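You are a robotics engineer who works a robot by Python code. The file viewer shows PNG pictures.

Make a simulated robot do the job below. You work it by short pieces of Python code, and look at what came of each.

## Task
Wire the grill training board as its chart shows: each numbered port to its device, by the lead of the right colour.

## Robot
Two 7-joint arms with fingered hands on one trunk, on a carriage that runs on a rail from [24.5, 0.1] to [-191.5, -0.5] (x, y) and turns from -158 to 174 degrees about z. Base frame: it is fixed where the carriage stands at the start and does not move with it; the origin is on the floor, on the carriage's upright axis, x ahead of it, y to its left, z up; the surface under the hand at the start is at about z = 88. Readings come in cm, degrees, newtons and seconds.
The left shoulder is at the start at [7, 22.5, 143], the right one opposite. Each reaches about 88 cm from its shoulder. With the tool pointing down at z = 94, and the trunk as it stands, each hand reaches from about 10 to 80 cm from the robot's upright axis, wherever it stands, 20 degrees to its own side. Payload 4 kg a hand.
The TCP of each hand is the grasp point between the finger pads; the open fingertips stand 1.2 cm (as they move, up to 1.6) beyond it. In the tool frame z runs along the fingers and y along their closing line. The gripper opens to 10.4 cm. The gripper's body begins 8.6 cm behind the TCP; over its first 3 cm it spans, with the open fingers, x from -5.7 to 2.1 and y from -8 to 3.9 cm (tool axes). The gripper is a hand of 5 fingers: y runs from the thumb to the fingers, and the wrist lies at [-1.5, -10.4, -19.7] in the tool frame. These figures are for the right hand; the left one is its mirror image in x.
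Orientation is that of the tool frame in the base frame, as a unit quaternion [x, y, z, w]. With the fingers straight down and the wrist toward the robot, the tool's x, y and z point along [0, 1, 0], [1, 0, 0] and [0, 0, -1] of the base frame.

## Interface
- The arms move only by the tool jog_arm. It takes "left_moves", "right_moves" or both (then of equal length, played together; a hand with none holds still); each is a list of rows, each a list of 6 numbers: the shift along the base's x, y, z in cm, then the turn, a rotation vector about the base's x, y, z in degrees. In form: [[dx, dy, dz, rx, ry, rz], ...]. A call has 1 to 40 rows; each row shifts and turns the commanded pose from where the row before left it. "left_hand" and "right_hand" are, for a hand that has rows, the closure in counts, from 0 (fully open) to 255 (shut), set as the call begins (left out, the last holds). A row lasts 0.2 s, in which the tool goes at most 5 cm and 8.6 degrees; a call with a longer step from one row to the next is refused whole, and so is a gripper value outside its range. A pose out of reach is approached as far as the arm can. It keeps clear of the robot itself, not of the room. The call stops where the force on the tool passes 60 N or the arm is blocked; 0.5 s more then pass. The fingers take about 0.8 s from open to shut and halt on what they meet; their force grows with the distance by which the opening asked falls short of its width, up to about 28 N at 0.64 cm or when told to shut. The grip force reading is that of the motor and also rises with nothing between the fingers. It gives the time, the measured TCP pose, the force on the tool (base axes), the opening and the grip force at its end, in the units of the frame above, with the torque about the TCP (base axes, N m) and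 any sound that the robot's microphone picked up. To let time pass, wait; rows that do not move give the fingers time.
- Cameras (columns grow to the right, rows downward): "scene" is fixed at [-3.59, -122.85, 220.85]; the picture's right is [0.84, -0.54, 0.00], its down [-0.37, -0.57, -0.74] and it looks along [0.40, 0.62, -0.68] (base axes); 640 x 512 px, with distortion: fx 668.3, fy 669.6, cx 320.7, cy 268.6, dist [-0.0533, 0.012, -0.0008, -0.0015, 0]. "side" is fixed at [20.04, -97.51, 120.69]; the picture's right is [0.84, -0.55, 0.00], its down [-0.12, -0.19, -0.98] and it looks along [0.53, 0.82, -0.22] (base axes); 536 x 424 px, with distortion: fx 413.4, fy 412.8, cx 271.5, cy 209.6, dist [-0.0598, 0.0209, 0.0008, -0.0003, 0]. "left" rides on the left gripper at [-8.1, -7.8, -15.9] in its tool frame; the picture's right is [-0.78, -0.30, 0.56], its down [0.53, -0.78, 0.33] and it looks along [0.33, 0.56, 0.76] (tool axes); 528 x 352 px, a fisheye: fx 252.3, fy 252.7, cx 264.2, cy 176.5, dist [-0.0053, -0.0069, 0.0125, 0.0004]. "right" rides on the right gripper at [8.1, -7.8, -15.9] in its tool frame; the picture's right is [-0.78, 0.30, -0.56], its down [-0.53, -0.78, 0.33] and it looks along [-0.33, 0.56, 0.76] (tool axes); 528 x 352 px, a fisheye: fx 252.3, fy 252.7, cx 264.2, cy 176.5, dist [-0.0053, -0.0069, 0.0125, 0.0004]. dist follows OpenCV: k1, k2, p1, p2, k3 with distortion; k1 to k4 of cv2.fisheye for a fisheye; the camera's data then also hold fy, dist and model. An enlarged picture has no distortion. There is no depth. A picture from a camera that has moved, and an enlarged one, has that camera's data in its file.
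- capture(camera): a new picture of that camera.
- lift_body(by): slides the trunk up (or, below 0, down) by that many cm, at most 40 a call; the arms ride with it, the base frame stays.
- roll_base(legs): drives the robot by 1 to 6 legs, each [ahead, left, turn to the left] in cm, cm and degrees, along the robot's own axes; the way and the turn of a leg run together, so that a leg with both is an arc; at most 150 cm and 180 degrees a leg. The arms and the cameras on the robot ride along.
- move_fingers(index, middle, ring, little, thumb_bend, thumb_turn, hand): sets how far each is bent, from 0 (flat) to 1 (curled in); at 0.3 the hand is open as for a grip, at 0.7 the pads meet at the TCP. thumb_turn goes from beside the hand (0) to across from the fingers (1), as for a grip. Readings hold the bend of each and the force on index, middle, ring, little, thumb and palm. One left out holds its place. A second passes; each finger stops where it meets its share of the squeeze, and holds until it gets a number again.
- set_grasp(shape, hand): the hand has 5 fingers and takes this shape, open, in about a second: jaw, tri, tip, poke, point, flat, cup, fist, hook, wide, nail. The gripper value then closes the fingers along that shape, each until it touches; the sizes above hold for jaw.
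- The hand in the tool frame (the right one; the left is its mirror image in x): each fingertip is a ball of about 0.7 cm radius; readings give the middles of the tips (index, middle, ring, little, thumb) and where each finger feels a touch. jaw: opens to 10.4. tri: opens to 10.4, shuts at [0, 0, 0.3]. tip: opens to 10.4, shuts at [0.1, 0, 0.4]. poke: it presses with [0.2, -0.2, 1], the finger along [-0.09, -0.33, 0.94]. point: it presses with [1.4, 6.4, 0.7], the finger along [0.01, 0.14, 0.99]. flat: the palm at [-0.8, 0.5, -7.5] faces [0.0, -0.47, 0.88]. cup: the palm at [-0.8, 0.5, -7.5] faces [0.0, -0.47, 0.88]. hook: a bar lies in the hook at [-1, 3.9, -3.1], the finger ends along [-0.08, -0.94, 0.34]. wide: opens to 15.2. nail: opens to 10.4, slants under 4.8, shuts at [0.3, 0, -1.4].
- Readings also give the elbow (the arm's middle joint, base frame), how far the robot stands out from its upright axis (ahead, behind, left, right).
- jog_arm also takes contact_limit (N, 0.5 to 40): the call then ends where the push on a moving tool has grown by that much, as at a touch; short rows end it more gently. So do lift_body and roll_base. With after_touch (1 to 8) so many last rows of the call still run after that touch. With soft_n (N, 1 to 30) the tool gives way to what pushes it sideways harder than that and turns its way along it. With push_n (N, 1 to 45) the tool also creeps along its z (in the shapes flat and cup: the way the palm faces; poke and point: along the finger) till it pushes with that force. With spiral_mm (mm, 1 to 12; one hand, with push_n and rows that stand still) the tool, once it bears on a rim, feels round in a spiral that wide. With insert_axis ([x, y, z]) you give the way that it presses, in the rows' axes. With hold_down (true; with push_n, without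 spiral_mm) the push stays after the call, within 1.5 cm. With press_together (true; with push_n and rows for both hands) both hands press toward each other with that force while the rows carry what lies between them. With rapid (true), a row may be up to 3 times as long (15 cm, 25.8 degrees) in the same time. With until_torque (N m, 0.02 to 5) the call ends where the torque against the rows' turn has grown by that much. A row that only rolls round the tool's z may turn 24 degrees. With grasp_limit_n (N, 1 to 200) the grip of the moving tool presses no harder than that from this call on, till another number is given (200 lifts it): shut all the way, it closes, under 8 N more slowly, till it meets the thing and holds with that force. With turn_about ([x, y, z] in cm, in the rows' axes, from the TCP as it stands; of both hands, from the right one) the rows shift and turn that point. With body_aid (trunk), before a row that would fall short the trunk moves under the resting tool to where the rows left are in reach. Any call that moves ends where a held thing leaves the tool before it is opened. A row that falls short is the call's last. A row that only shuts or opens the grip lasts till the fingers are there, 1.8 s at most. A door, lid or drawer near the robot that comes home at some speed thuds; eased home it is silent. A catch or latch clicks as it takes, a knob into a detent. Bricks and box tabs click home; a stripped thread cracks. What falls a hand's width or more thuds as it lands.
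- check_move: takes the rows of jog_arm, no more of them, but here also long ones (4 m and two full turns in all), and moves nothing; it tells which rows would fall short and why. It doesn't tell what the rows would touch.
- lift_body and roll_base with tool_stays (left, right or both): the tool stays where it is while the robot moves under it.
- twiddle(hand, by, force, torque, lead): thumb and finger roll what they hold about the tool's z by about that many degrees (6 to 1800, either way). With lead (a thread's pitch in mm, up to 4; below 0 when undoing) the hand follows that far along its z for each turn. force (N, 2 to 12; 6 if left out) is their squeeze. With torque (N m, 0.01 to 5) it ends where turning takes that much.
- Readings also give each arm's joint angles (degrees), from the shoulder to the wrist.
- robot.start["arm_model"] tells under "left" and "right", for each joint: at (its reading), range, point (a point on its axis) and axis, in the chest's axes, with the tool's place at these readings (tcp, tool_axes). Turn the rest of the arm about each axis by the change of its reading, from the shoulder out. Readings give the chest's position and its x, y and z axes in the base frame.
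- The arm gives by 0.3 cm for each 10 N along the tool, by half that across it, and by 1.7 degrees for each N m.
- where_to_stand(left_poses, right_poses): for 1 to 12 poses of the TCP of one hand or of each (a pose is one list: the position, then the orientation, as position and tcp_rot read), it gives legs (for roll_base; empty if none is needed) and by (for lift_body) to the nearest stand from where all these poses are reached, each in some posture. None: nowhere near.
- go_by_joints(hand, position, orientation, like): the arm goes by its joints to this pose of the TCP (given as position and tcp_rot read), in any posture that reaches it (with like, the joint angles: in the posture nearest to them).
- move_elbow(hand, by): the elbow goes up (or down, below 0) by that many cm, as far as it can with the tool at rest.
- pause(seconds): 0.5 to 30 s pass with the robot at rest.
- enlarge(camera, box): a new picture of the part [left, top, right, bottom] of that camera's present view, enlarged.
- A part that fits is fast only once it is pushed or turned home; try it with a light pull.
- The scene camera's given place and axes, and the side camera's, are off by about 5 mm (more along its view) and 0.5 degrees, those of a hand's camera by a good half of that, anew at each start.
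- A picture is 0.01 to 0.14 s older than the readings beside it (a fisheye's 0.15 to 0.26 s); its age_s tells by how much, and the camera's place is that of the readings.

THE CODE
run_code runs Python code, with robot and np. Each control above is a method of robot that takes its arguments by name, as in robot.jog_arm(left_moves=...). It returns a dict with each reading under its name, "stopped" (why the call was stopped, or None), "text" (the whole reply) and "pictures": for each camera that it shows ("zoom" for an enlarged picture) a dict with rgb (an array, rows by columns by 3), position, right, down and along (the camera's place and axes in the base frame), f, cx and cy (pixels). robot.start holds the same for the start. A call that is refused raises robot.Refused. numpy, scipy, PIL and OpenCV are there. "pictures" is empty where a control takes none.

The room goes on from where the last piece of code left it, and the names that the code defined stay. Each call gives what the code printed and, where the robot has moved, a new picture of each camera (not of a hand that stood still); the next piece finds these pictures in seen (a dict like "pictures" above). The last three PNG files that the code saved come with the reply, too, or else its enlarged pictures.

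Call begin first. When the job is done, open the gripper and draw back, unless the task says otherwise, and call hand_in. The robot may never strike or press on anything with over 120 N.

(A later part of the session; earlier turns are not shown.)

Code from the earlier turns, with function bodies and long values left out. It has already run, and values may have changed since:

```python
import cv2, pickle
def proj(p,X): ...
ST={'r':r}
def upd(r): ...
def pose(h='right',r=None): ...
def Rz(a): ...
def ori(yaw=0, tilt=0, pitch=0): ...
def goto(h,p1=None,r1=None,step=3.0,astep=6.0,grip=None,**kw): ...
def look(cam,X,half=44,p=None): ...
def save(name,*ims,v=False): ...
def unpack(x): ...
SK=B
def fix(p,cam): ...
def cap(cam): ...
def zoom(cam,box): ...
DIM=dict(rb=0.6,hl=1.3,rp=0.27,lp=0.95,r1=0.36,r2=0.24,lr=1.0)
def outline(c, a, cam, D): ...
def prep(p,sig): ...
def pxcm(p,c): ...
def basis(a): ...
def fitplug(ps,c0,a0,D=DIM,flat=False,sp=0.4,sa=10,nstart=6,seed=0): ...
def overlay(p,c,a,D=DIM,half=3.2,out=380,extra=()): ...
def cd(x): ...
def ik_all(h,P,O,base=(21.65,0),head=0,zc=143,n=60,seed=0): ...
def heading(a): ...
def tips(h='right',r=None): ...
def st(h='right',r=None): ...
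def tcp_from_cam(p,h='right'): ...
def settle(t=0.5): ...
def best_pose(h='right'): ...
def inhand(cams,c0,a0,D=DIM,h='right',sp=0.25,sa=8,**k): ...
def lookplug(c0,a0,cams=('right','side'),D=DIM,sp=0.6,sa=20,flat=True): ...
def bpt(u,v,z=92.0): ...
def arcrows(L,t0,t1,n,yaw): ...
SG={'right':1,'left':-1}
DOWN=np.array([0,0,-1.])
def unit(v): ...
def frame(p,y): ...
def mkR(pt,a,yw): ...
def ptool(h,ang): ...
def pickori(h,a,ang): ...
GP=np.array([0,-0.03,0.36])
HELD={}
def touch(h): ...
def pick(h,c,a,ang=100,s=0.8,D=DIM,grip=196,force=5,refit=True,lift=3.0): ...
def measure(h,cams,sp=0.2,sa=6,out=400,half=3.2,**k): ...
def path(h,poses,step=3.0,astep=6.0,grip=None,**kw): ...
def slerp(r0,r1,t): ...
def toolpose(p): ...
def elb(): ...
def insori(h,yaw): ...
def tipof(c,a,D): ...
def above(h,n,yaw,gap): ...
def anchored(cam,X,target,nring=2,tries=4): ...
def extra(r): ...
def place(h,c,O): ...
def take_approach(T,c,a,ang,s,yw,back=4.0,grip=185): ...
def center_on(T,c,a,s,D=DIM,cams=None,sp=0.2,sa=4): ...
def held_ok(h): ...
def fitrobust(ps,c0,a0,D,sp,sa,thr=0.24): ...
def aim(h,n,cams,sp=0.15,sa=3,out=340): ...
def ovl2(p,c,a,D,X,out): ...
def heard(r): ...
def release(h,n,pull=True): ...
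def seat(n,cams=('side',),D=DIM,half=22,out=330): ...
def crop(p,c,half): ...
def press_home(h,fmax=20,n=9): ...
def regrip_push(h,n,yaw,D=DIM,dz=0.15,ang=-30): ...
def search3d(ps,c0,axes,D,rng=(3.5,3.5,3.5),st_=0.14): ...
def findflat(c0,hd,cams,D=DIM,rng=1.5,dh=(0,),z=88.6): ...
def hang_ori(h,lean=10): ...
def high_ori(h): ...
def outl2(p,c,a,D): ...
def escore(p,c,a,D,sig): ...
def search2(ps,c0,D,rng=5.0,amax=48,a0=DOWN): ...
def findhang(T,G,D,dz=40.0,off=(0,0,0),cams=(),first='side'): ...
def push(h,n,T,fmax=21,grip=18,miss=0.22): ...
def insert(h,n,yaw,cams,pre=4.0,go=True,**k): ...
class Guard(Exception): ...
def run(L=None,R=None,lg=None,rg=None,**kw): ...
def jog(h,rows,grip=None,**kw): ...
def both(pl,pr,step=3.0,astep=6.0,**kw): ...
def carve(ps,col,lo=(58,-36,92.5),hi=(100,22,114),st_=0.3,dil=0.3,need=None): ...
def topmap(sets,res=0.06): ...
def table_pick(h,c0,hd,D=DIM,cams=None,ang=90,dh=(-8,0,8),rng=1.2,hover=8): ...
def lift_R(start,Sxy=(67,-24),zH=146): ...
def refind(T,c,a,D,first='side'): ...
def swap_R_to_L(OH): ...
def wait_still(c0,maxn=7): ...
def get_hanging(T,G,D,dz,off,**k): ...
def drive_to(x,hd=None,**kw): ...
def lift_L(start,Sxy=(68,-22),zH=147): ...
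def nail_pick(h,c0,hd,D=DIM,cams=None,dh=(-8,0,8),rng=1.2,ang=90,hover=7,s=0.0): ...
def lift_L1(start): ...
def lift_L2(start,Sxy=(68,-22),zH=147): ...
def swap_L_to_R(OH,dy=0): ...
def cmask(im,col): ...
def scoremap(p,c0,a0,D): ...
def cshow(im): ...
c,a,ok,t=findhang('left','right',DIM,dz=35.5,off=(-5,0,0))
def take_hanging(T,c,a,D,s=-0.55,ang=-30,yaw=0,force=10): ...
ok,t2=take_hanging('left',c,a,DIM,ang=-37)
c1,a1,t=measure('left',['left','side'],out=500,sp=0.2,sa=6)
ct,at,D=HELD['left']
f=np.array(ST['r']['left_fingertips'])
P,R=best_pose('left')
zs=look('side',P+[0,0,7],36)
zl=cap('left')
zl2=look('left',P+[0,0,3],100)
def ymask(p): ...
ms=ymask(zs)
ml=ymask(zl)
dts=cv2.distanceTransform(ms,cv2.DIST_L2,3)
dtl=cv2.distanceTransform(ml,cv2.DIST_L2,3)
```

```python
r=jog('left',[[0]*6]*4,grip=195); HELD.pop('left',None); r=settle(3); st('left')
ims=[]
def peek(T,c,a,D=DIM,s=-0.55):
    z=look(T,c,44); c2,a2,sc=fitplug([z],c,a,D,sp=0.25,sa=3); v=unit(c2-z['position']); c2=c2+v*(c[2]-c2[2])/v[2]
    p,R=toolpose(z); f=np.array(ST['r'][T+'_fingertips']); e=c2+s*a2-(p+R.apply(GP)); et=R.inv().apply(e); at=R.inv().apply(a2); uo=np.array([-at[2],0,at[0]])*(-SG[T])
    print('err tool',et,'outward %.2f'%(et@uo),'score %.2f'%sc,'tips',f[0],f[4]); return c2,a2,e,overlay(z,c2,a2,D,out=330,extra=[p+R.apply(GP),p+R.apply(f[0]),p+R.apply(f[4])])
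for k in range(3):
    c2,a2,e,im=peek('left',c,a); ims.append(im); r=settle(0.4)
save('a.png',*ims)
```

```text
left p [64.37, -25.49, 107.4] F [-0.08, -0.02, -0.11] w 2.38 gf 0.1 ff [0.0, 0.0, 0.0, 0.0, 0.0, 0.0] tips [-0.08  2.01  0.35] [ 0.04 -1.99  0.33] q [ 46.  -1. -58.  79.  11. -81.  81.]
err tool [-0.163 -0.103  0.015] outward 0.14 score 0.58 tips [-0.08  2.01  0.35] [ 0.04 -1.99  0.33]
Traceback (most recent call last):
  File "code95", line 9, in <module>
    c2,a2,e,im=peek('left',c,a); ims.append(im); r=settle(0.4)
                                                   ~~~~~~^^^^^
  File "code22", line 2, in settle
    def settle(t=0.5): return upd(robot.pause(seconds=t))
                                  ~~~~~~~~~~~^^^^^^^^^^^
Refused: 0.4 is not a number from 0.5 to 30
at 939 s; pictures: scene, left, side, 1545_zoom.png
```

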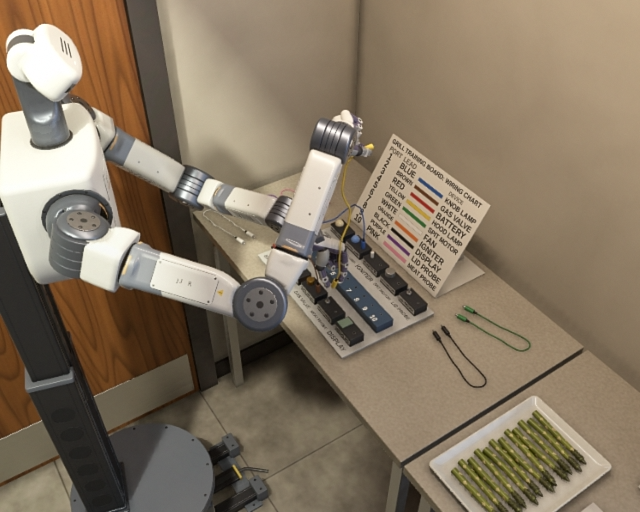

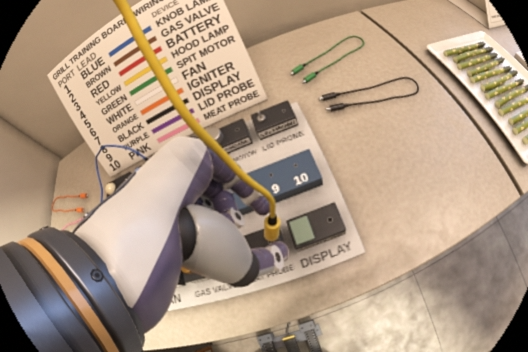

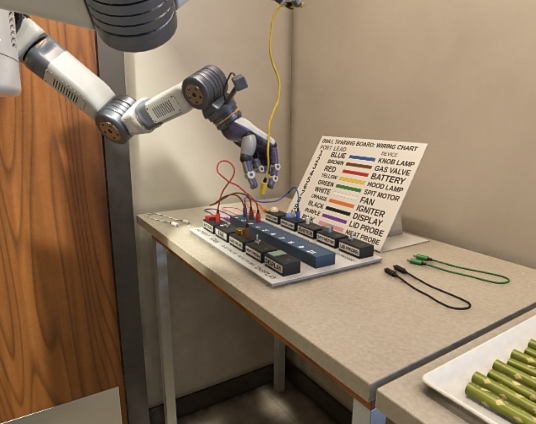

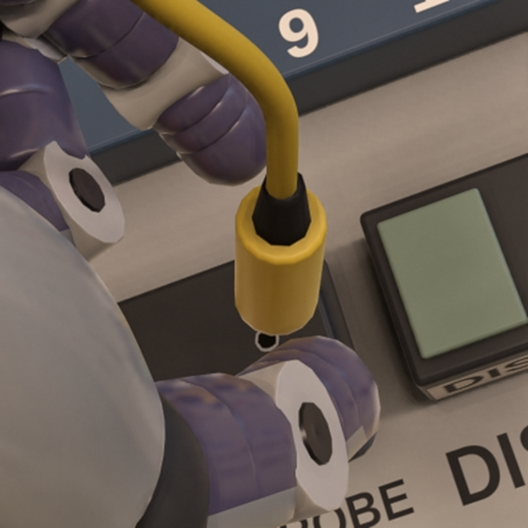

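```python
ims=[]; es=[]
for k in range(3):
    c2,a2,e,im=peek('left',c,a); es.append(e); r=settle(0.5)
ims.append(im)
e=np.mean(es,0); P,R=pose('left'); at=R.inv().apply(a2); uo=R.apply(np.array([-at[2],0,at[0]]))
r=jog('left',[list(e+0.08*uo)+[0,0,0]]+[[0]*6]*3,grip=210); r=settle(0.8)
c2,a2,e,im=peek('left',c,a); ims.append(im)
r=jog('left',[[0]*6]*8,grip=255,grasp_limit_n=3); st('left'); print(touch('left'))
c2,a2,e,im=peek('left',c,a); ims.append(im)
r=jog('left',[[0]*6]*4,grip=255,grasp_limit_n=10); st('left'); print(touch('left'))
c2,a2,e,im=peek('left',c,a); ims.append(im)
save('a.png',*ims)
```

```text
err tool [-0.168 -0.106  0.016] outward 0.15 score 0.59 tips [-0.08  2.01  0.35] [ 0.04 -1.99  0.33]
err tool [-0.15  -0.085  0.009] outward 0.13 score 0.59 tips [-0.08  2.01  0.35] [ 0.04 -1.99  0.33]
err tool [-0.15  -0.084  0.009] outward 0.13 score 0.59 tips [-0.08  2.01  0.35] [ 0.04 -1.99  0.33]
err tool [ 0.21  -0.02  -0.041] outward -0.19 score 0.56 tips [-0.09  1.58  0.42] [ 0.   -1.7   0.36]
left p [64.28, -25.81, 107.44] F [0.0, -0.13, 0.07] w 0.9 gf 3.2 ff [2.7, 0.0, 0.1, 0.0, 2.8, 0.0] tips [-0.15  1.2   0.44] [ 0.02 -1.22  0.32] q [ 46.  -1. -58.  78.  11. -81.  81.]
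[[-0.02, 0.66, 0.36], None, None, None, [0.07, -0.45, 0.25]]
err tool [ 0.163 -0.083 -0.018] outward -0.14 score 0.43 tips [-0.15  1.2   0.44] [ 0.02 -1.22  0.32]
left p [64.28, -25.81, 107.45] F [-0.06, -0.17, 0.32] w 0.76 gf 9.8 ff [9.0, 0.1, 0.0, 0.0, 9.0, 0.0] tips [-0.11  1.1   0.45] [ 0.04 -1.1   0.27] q [ 46.  -1. -58.  78.  11. -81.  81.]
[[-0.05, 0.68, 0.28], None, None, None, [-0.03, -0.51, 0.25]]
err tool [ 0.134  0.022 -0.021] outward -0.12 score 0.35 tips [-0.11  1.1   0.45] [ 0.04 -1.1   0.27]
at 946 s; pictures: scene, left, side, a.png
```

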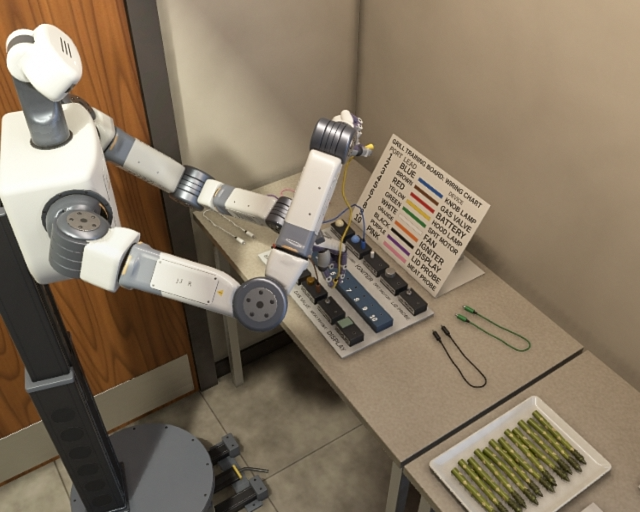

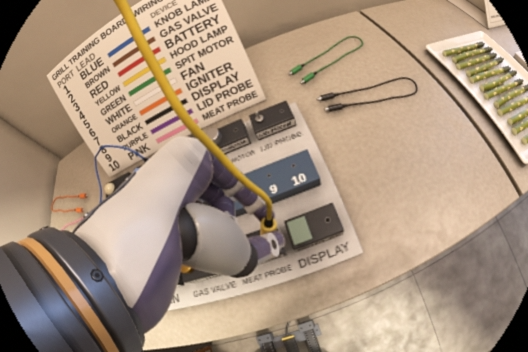

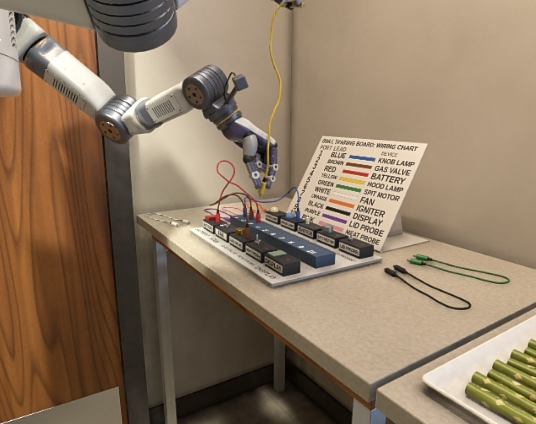

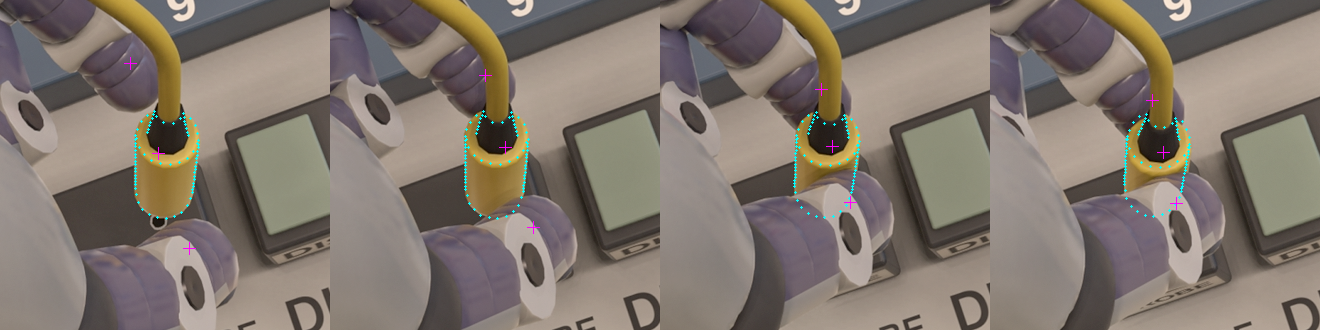

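```python
def take_hanging(T,c,a,D,s=-0.55,ang=-30,yaw=0,force=10):
    P,O,u=take_approach(T,c,a,ang,s,Rz(yaw).apply([1,0,0]))
    r=goto(T,P-3.5*u,O,step=2,grip=185); p,R=best_pose(T); d=P-p
    r=jog(T,[list(d/5)+[0,0,0]]*5); r=settle(0.8)
    for k in range(5):
        z=look(T,c,44); c2,a2,sc=fitplug([z],c,a,D,sp=0.2,sa=3); v=unit(c2-z['position']); c2=c2+v*(c[2]-c2[2])/v[2]
        p,R=toolpose(z); e=c2+s*a2-(p+R.apply(GP))+0.08*u; print('take err',e,'outward %.2f'%(e@u),'score %.2f'%sc); t=[overlay(z,c2,a2,D,out=330,extra=[p+R.apply(GP)])]
        if sc<0.35: print('poor fit'); return False,t
        if k>0 and abs(e@u+0.02)<0.1 and np.linalg.norm(e)<0.3: break
        if k==4: print('not converging'); return False,t
        r=jog(T,[list(e)+[0,0,0]]+[[0]*6]*2,grip=207 if np.linalg.norm(e)<0.5 else None); r=settle(0.7); c=c2
    r=jog(T,[[0]*6]*8,grip=255,grasp_limit_n=3); r=jog(T,[[0]*6]*4,grip=255,grasp_limit_n=force); st(T); print(touch(T))
    if held_ok(T):
        f=np.array(ST['r'][T+'_fingertips']); at=R.inv().apply(a2); HELD[T]=(GP+[0,(f[0,1]+f[4,1])/2,0]-s*at,at,D); return True,t
    return False,t
P,R=pose('left'); at=R.inv().apply(a2); HELD['left']=(GP+0.55*at+[0.1,0,0],at,DIM)
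r=jog('right',[[0,0,-1,0,0,0]]*3)
c1,a1,t=measure('left',['left','side'],out=330,sp=0.15,sa=4)
OL=insori('left',0); OR=insori('right',-10)
r=both(([63,-12,116],slerp(pose('left')[1],OL,0.7)),([67,-27,132],slerp(pose('right')[1],OR,0.45)),step=2.5); elb()
r=both(([64,-3,117],OL),([62,-22,117],OR),step=2.5); elb()
r=upd(robot.move_elbow(hand='right',by=-10)); elb()
r=settle(); st('left'); st('right'); save('a.png',*t)
```

```text
plug [ 64.199 -25.509 106.488] [-0.087  0.345 -0.934] score 0.44 [0.38, 0.48] in tool [ 0.539 -0.101  0.744] [0.617 0.008 0.787] angle 38.1
elbows L [44.04, 26.83, 117.63] R [29.28, -46.89, 127.55] out [65.8, 218.5, 42.2, 69.9] qL [ 35.  23. -45. 115.  20. -81.  81.]
elbows L [33.99, 25.92, 111.7] R [24.12, -41.41, 117.35] out [61.2, 218.5, 37.6, 69.9] qL [ 15.  16. -12. 123.  24. -82.  53.]
elbows L [34.05, 25.72, 111.67] R [24.85, -29.95, 112.83] out [61.2, 218.5, 37.6, 70.0] qL [ 14.  16. -12. 123.  24. -81.  53.]
left p [64.0, -2.88, 116.99] F [-0.2, 0.22, -0.24] w 0.91 gf 10.1 ff [9.0, 0.0, 0.0, 0.0, 9.2, 0.0] tips [-0.11  1.1   0.45] [-0.1  -1.05  0.3 ] q [ 15.  16. -12. 123.  24. -81.  53.]
right p [62.02, -21.87, 117.05] F [-0.19, 0.01, -0.2] w 0.74 gf 9.7 ff [10.1, 0.0, 0.0, 0.0, 10.1, 0.0] tips [0.19 0.96 0.4 ] [ 0.12 -1.22  0.27] q [ 25.   5.  -9. 110.  28. -90.  26.]
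at 957 s; pictures: scene, right, left, side, a.png
```

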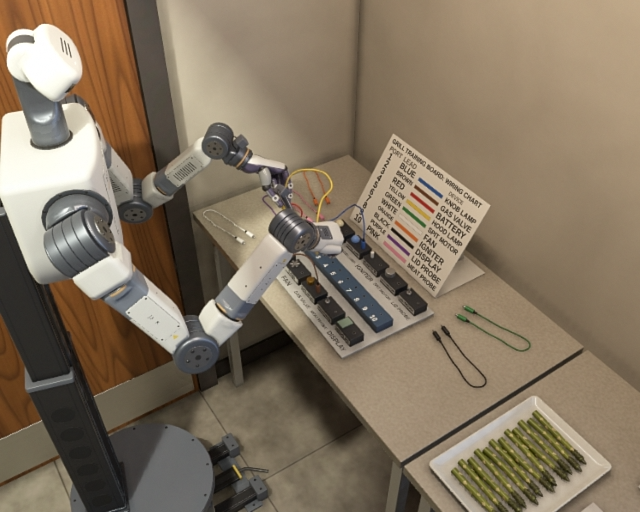

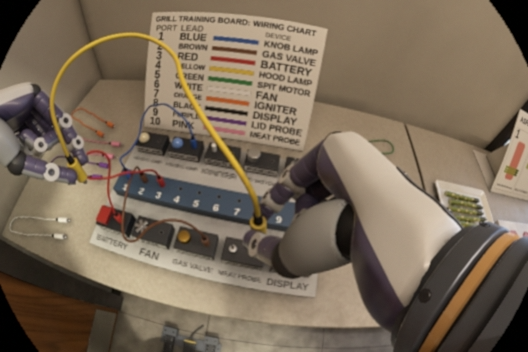

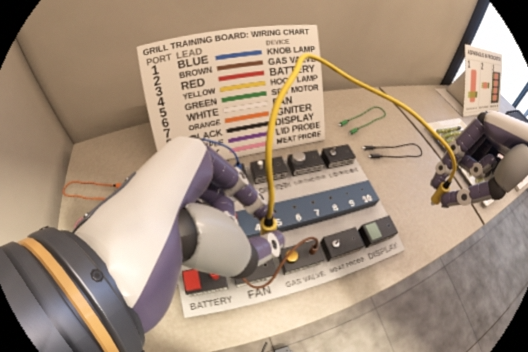

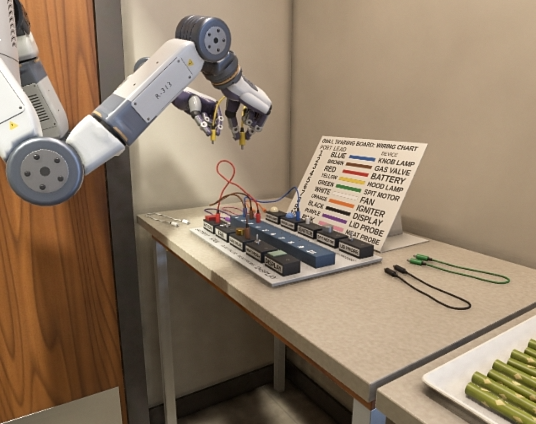

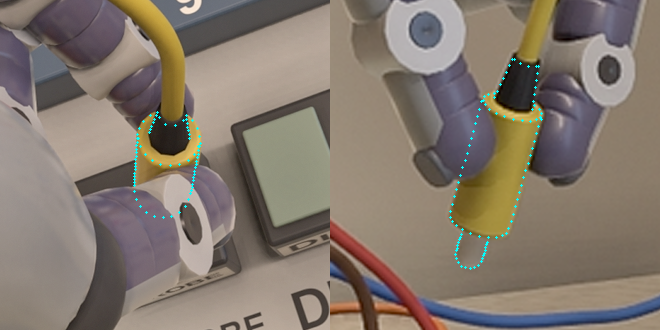

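```python
drive_to(23.7); r=settle(0.8)
c1,a1,t1=measure('left',['left','right','side'],out=300,sp=0.15,sa=5)
c2,a2,t2=measure('right',['right','left','side'],out=300,sp=0.15,sa=5)
save('a.png',np.hstack(t1),np.hstack(t2),v=True)
save('b.png',look('right',[84,2,96],60)['rgb'],look('side',[84,2,98],50)['rgb'],look('scene',[84,2,98],50)['rgb']); elb()
```

```text
base [23.95, -0.15, -15.2] None L [78.09, -3.07, 117.13] R [75.99, -22.21, 117.23] [48.52, 25.88, 111.64]
plug [ 78.428  -3.045 116.229] [-0.051 -0.034 -0.998] score 0.41 [0.35, 0.45, 0.49] in tool [ 0.442 -0.184  0.611] [ 0.589 -0.044  0.807] angle 36.1
plug [ 76.215 -21.899 116.289] [-0.06  -0.111 -0.992] score 0.39 [0.31, 0.38, 0.54] in tool [-0.115 -0.229  0.753] [-0.591 -0.047  0.805] angle -36.3
elbows L [48.52, 25.88, 111.64] R [39.32, -30.02, 112.94] out [61.3, 232.3, 37.6, 74.7] qL [ 15.  16. -12. 123.  24. -81.  53.]
at 959 s; pictures: scene, right, left, side, a.png, b.png
```

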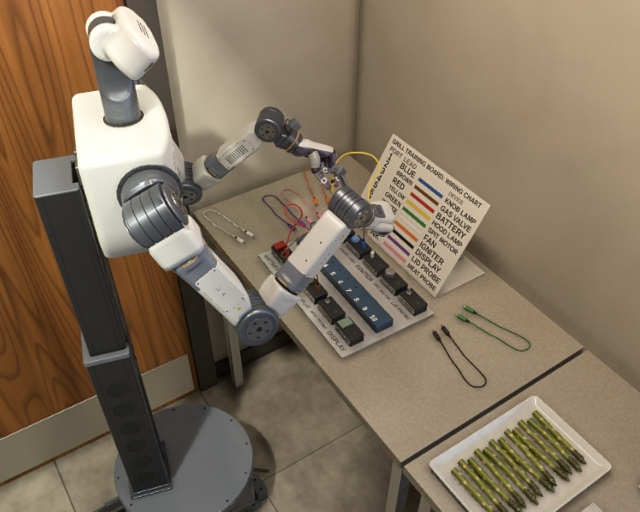

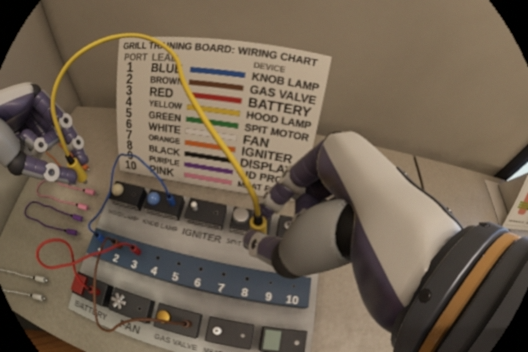

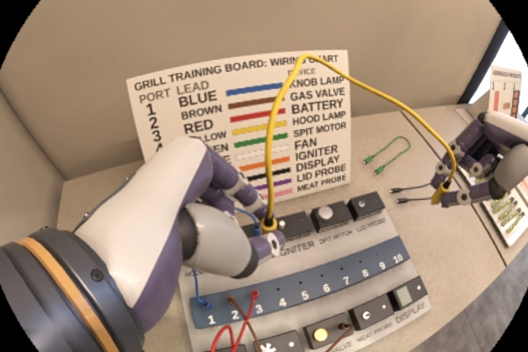

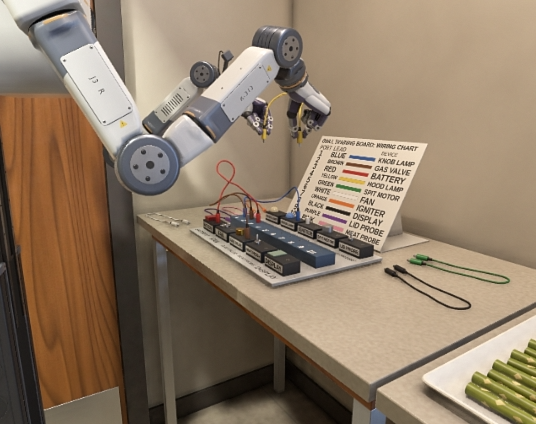

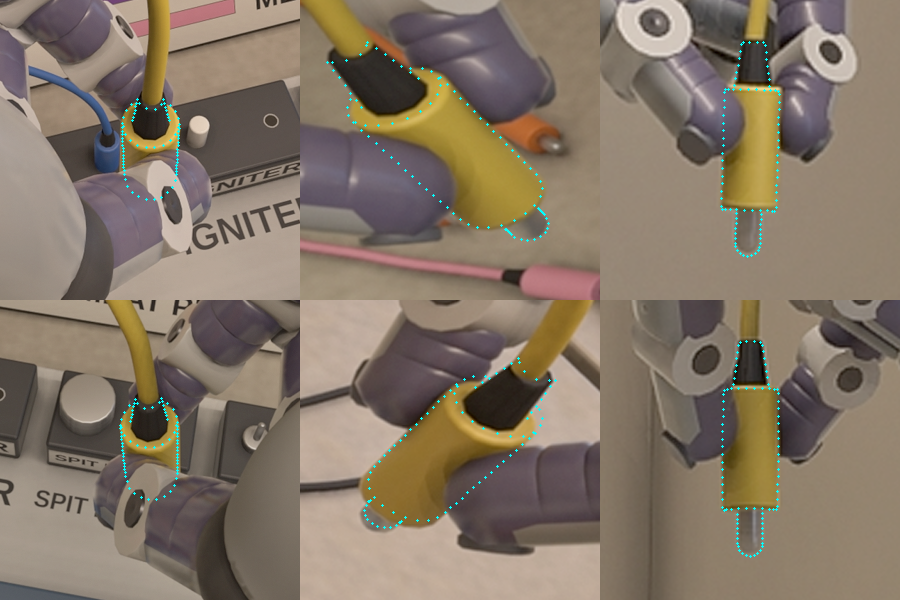

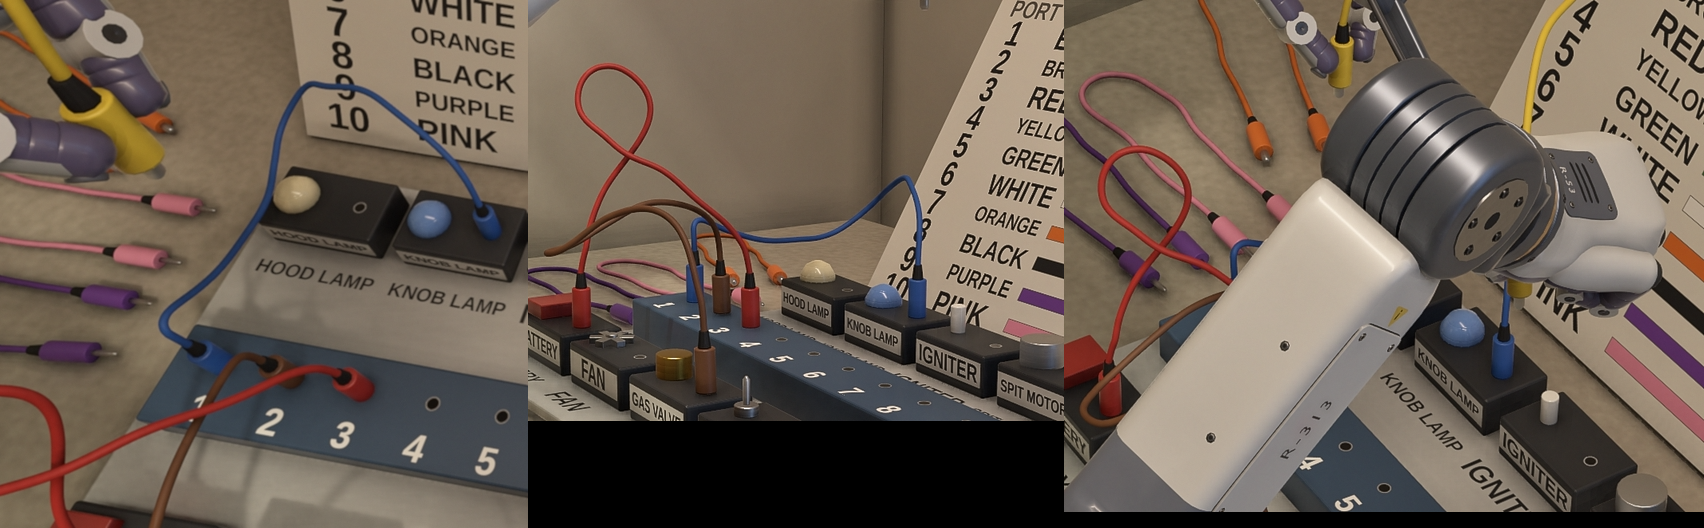

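```python
print(np.array(ST['r']['left_fingertips'])); print(np.array(ST['r']['right_fingertips']))
P,O=above('left','hood',5,0); print('left tips at hood',P+O.apply(np.array(ST['r']['left_fingertips'])))
P,O=above('right',4,-10,0); print('right tips at 4',P+O.apply(np.array(ST['r']['right_fingertips'])))
r=both(([83,8,113],insori('left',5)),([76,-12,108],insori('right',-10)),step=2.5); elb()
ok=insert('right',4,-10,['right','left','side']); print(ok)
```

```text
[[-0.11  1.1   0.45]
 [ 0.86 -0.25 -5.77]
 [ 2.48 -0.37 -6.52]
 [ 3.71 -0.62 -7.  ]
 [-0.1  -1.05  0.3 ]]
[[ 0.19  0.96  0.4 ]
 [-0.78 -0.23 -5.9 ]
 [-2.49 -0.33 -6.62]
 [-3.62 -0.56 -6.98]
 [ 0.12 -1.22  0.27]]
left tips at hood [[89.863  3.021 94.792]
 [87.934  7.318 99.182]
 [87.678  9.054 98.828]
 [87.333 10.305 98.48 ]
 [87.71   2.93  94.812]]
right tips at 4 [[ 78.424  -6.081  94.801]
 [ 76.261 -10.28   99.243]
 [ 75.869 -12.043  98.807]
 [ 75.465 -13.113  98.418]
 [ 76.254  -5.834  94.761]]
elbows L [44.14, 27.42, 110.96] R [33.85, -32.21, 111.21] out [58.1, 232.2, 37.7, 74.7] qL [  7.  16.   6. 118.  30. -74.  36.]
tip-socket [-0.034 -0.236  1.027] axis [ 0.008 -0.003 -1.   ] scores [0.37, 0.52, 0.57] anch [2, 1, 1]
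-0.15:-0.1 0.09:1.8 0.18:3.6 0.41:5.3 0.44:7.9 0.57:9.7 0.63:11.3 0.96:9.5*snap 1.01:12.7(-1.8,0.2) 1.06:14.5 1.10:17.1(-1.8,0.5) 1.11:20.3(-2.0,-1.3)
pull [3.44, 0.8, -1.74] []
right p [76.28, -11.31, 98.47] F [0.0, 0.6, -0.8] w 2.12 gf 0.2 ff [0.0, 0.1, 0.0, 0.1, 0.1, 0.1] tips [0.01 1.8  0.35] [-0.02 -1.8   0.35] q [ 19.  18. -43.  92.  27. -42.  48.]
seat 4 off [ 0.014 -0.001 -0.043] axis [-0.023 -0.044 -0.999] 0.61
True
at 986 s; pictures: scene, right, left, side, a.png
```

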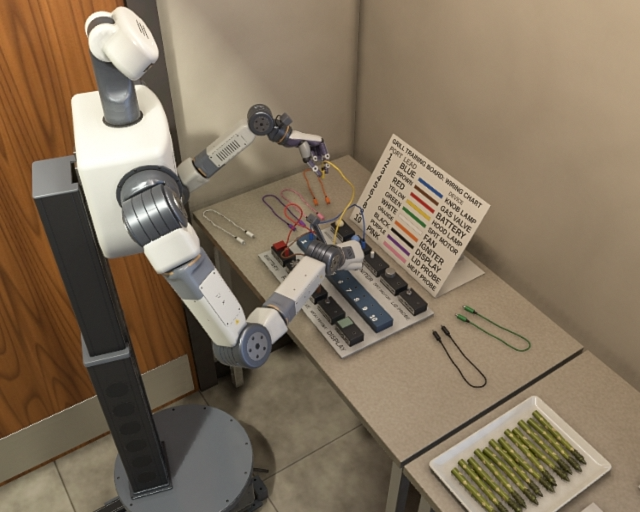

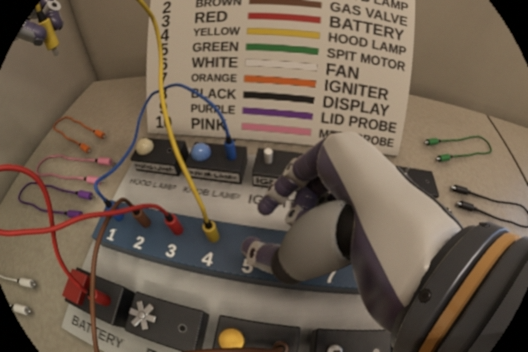

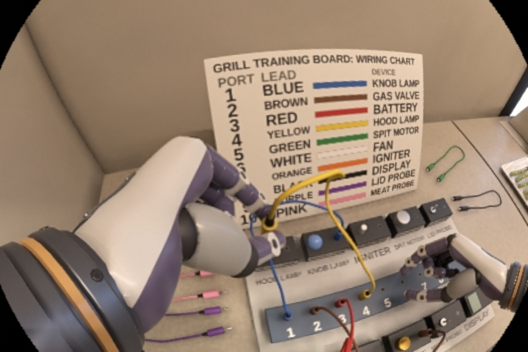

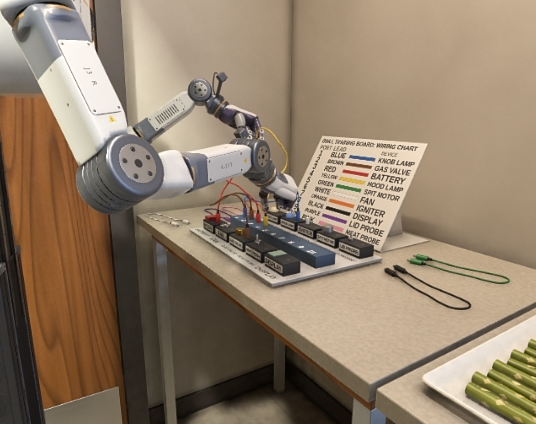

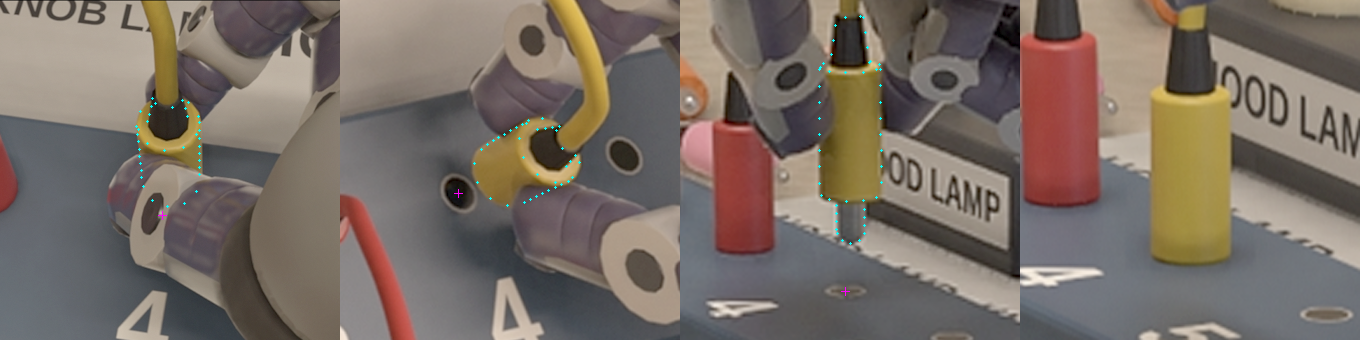

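```python
r=path('right',[([76,-15,106],pose('right')[1]),([78,-17,112],ori(0,30))],grip=180)
r=goto('left',*above('left','hood',8,10),step=2); r=settle(); elb()
c1,a1,t1=measure('left',['left','right','side'],out=300,sp=0.12,sa=4)
r=goto('left',*above('left','hood',8,4),step=1,contact_limit=3); r=settle(); st('left')
save('a.png',*t1); save('b.png',look('right',SK['hood']+[0,0,5],60)['rgb'],look('side',SK['hood']+[0,0,5],45)['rgb'])
```

```text
elbows L [47.29, 24.64, 110.99] R [40.24, -41.57, 118.75] out [65.1, 232.2, 35.7, 74.7] qL [ 12.  13.  -3.  98.  22. -58.  39.]
plug [ 88.811   3.132 104.334] [ 0.018  0.043 -0.999] score 0.42 [0.4, 0.47, 0.41] in tool [ 0.308 -0.128  0.548] [ 0.621 -0.02   0.783] angle 38.4
left p [88.77, 3.56, 99.18] F [0.1, 0.17, -0.11] w 0.87 gf 9.5 ff [8.7, 0.0, 0.1, 0.0, 8.8, 0.0] tips [-0.25  0.97  0.4 ] [-0.29 -1.1   0.28] q [ 10.  12.  -3.  90.  25. -48.  36.]
at 994 s; pictures: scene, right, left, side, a.png, b.png
```

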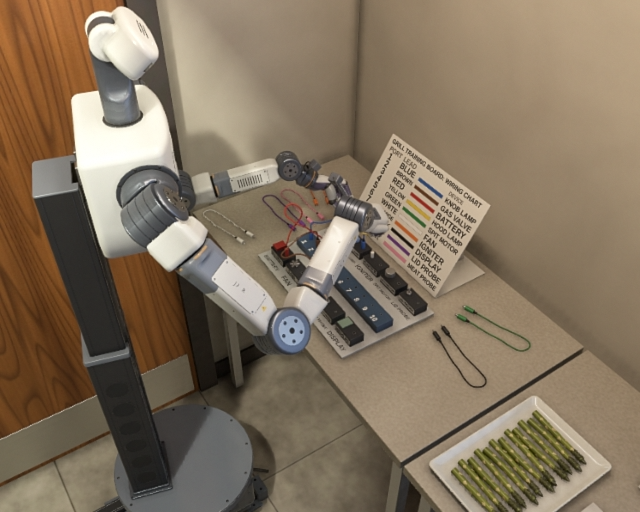

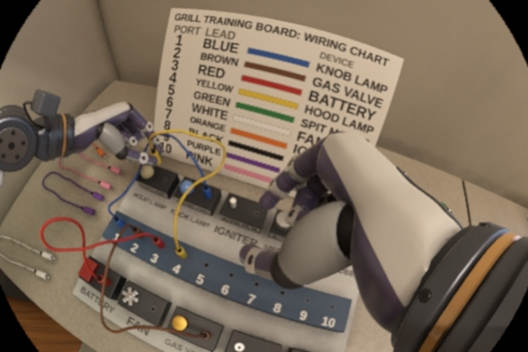

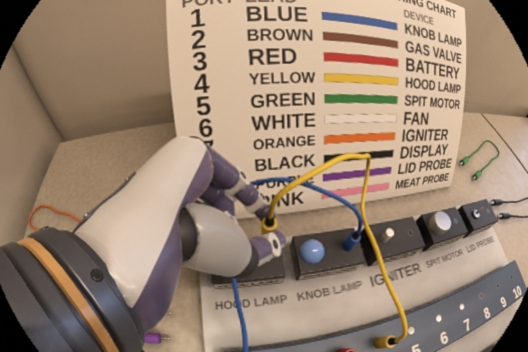

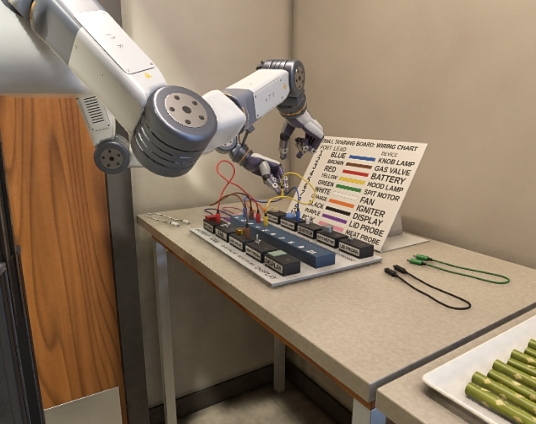

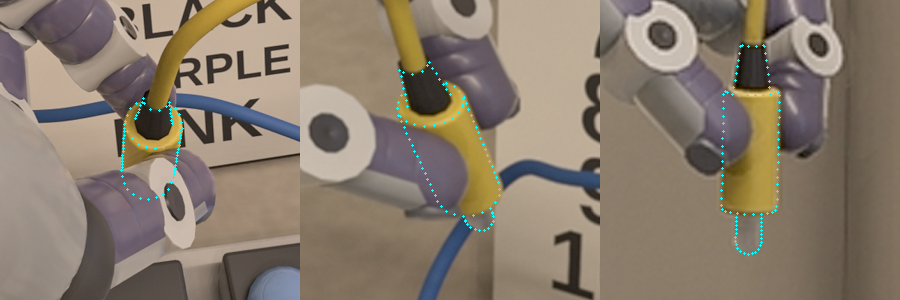

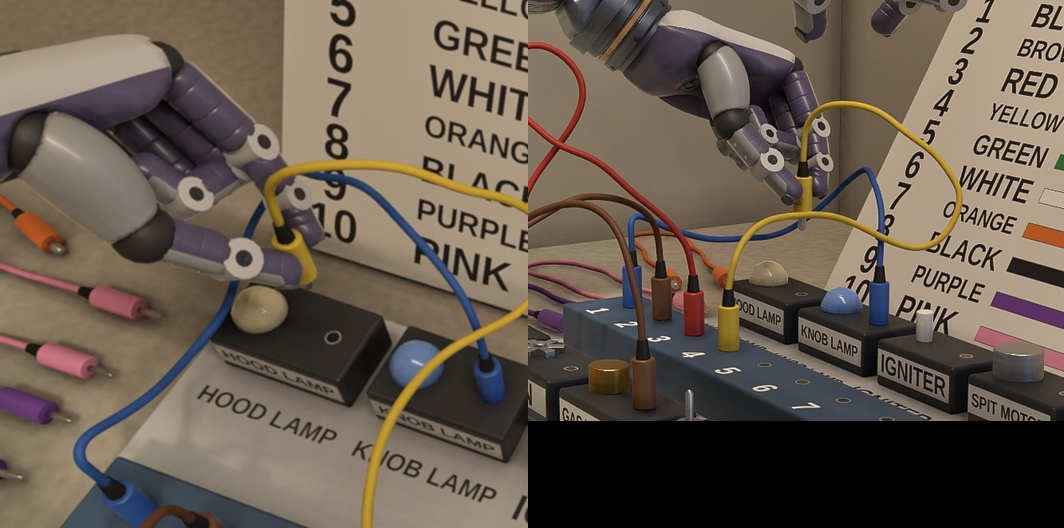

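```python
ok=insert('left','hood',8,['left','right','side']); print(ok); elb()
```

```text
tip-socket [-0.024  0.114  0.838] axis [ 0.009  0.012 -1.   ] scores [0.38, 0.45, 0.44] anch [2, 1, 0]
0.10:0.2 0.17:2.4 0.25:3.9 0.52:5.3 0.49:6.8 0.53:9.6 0.57:10.9 0.72:12.8 0.78:15.9(-1.5,1.7) 0.75:18.1 0.69:20.1 0.89:20.9 1.79:15.6(1.5,-4.6) 1.96:15.3(-0.7,-6.4)
False
elbows L [46.03, 24.0, 110.39] R [40.24, -41.57, 118.75] out [65.0, 232.2, 34.7, 74.7] qL [ 11.  12.  -6.  78.  30. -37.  30.]
at 1009 s; pictures: scene, left, side, a.png
```

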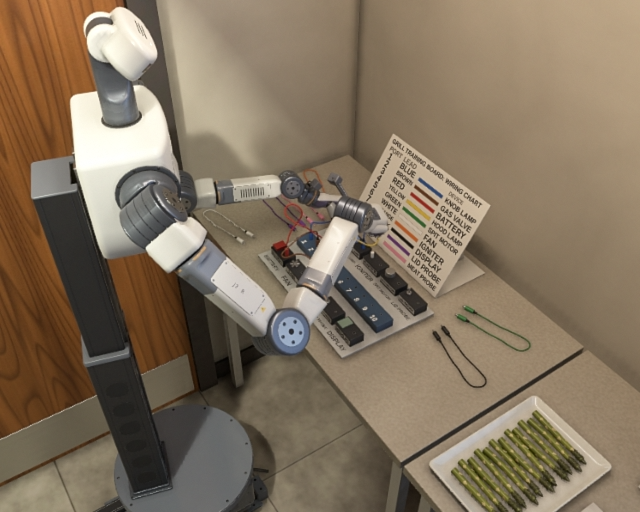

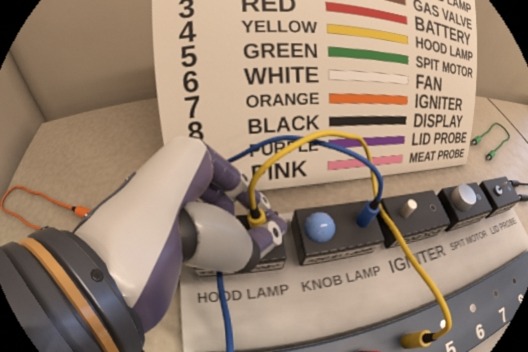

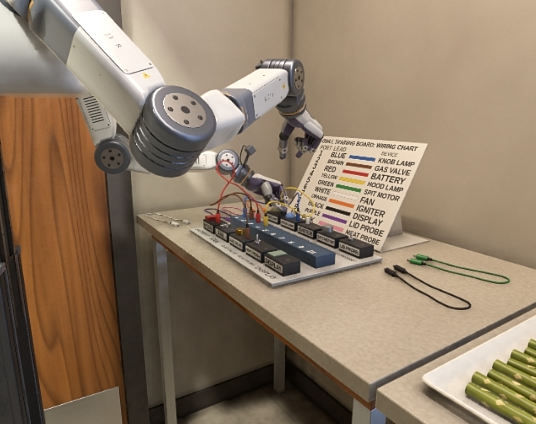

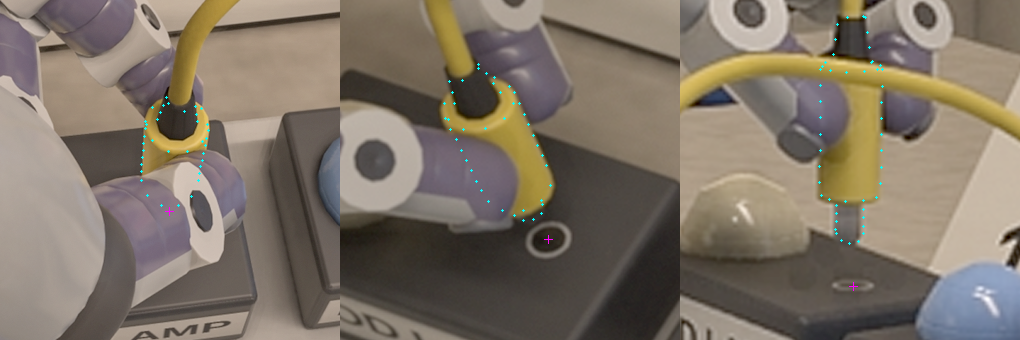

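```python
st('left'); print(touch('left'))
z1=[look(cm,SK['hood']+[0,0,1.5],22 if cm=='side' else 44)['rgb'] for cm in ('side','right','left')]
r=jog('left',[[0,-0.1,0.25,0,0,0]]*2+[[0]*6]*2); st('left'); print(touch('left')); r=settle()
z2=[look(cm,SK['hood']+[0,0,1.5],22 if cm=='side' else 44)['rgb'] for cm in ('side','right','left')]
save('a.png',*z1); save('b.png',*z2)
```

```text
left p [89.01, 2.84, 92.95] F [-0.71, -6.43, 15.3] w 0.66 gf 18.4 ff [0.0, 0.0, 0.0, 0.1, 16.0, 0.1] tips [-0.25  0.5   0.19] [-0.63 -0.34 -0.08] q [ 11.  12.  -6.  78.  30. -37.  30.]
[None, None, None, None, [-0.4, -0.04, -0.28]]
left p [88.95, 2.7, 93.08] F [1.43, -3.9, 8.9] w 0.5 gf 17.6 ff [0.0, 0.0, 0.0, 0.0, 0.0, 0.0] tips [-0.17  0.58  0.28] [-0.62 -0.43  0.13] q [ 11.  11.  -6.  78.  29. -37.  30.]
None
at 1012 s; pictures: scene, left, side, a.png, b.png
```

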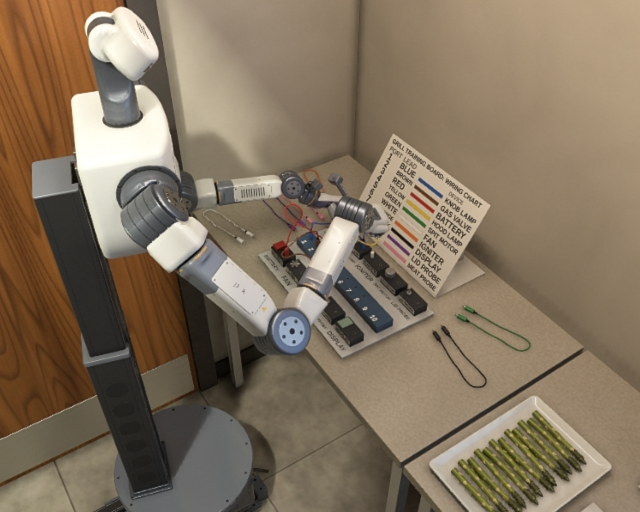

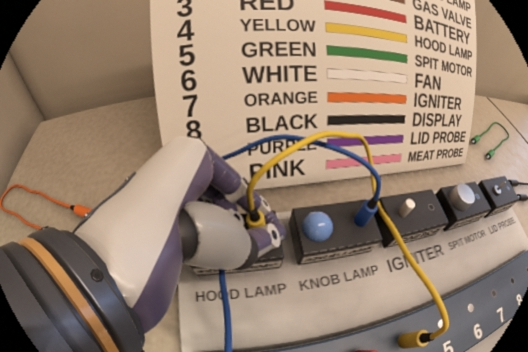

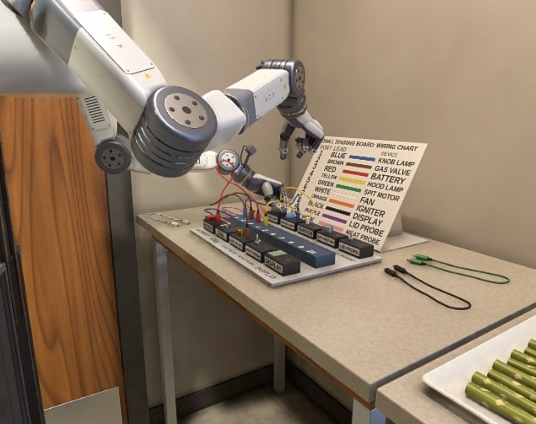

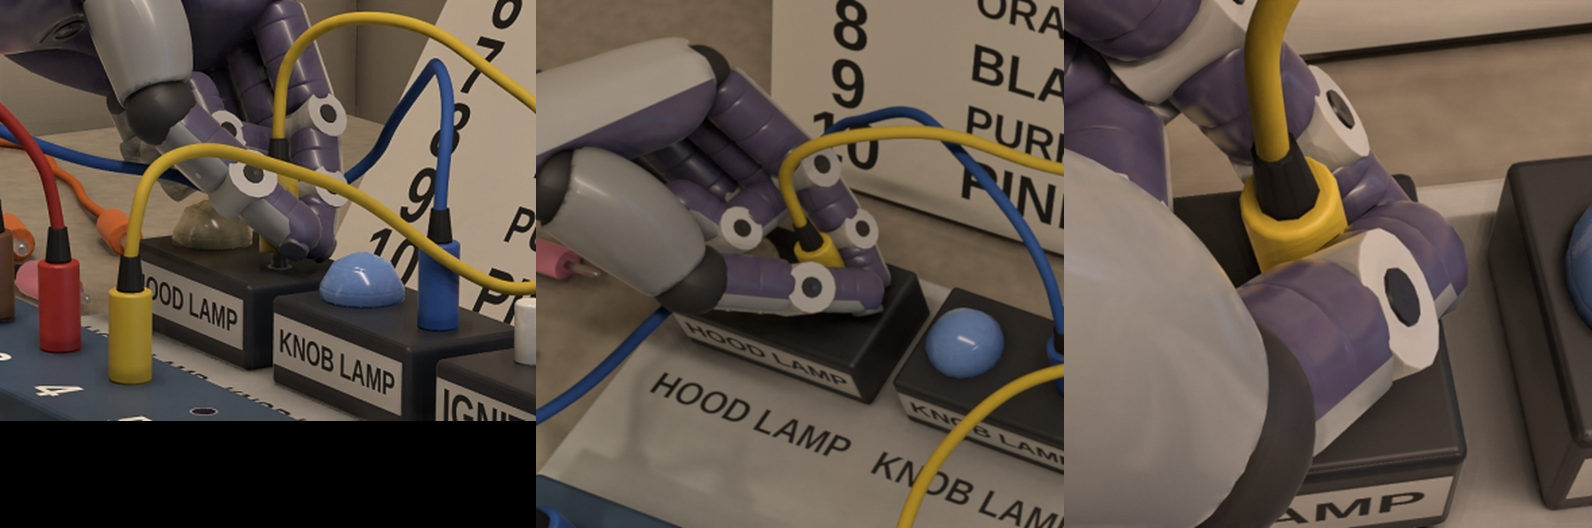

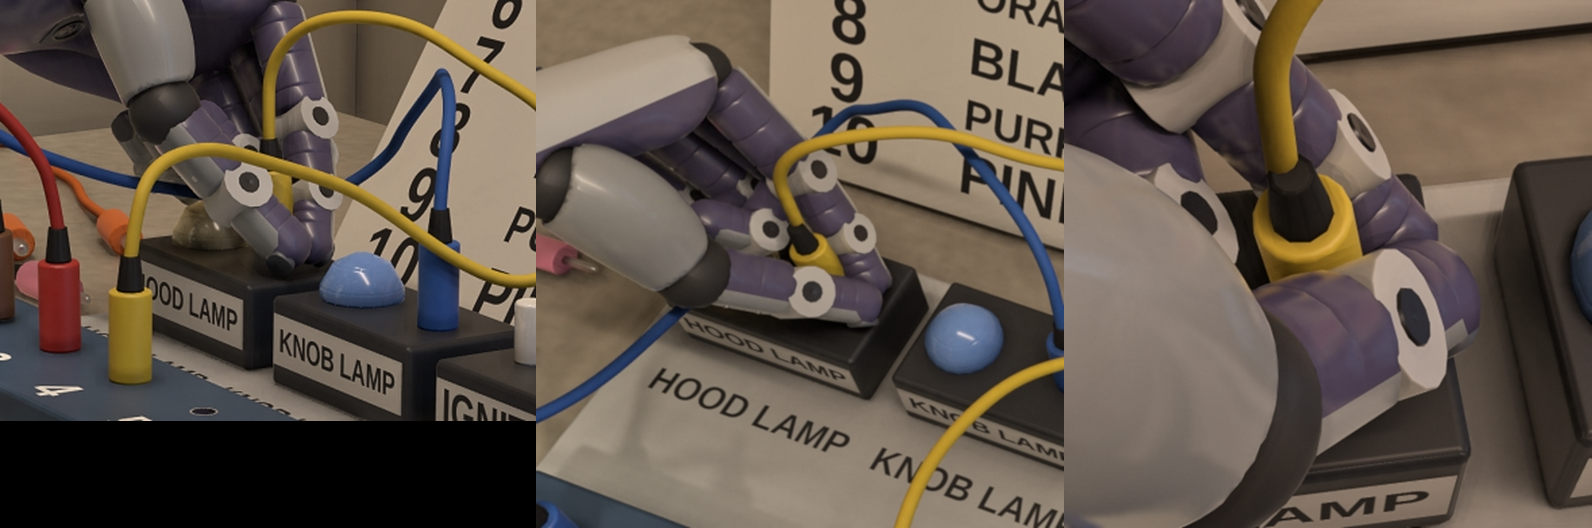

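```python
HELD.pop('left',None)
r=jog('left',[[0,0,0.3,0,0,0]]*3+[[0]*6]*2,grasp_limit_n=3); st('left'); r=settle()
c0=SK['hood']+[0,0.8,2.2]
ps=[look(cm,c0,22 if cm=='side' else 44) for cm in ('side','right','left')]
c,a,s=fitplug(ps,c0,DOWN,DIM,sp=0.5,sa=8); print(c,a,s,'rel socket',c-SK['hood'],'tip',tipof(c,a,DIM)-SK['hood'])
P,R=best_pose('left'); print('in tool',R.inv().apply(c-P),R.inv().apply(a))
save('a.png',*[overlay(p,c,a,DIM,half=3.5,out=500,extra=[SK['hood']]) for p in ps])
```

```text
left p [88.73, 2.58, 93.37] F [1.52, -4.66, -1.3] w 0.0 gf 3.5 ff [3.6, 0.1, 0.0, 0.0, 3.6, 0.0] tips [-0.07  0.5   0.43] [-0.22 -0.55  0.36] q [ 10.  11.  -5.  79.  29. -39.  31.]
[88.367  4.136 93.873] [-0.015  0.11  -0.994] 0.23506694124040672 rel socket [-0.208  0.876  1.852] tip [-0.241  1.124 -0.394]
in tool [ 0.844 -0.232 -1.486] [ 0.705 -0.013  0.709]
at 1014 s; pictures: scene, side, a.png
```

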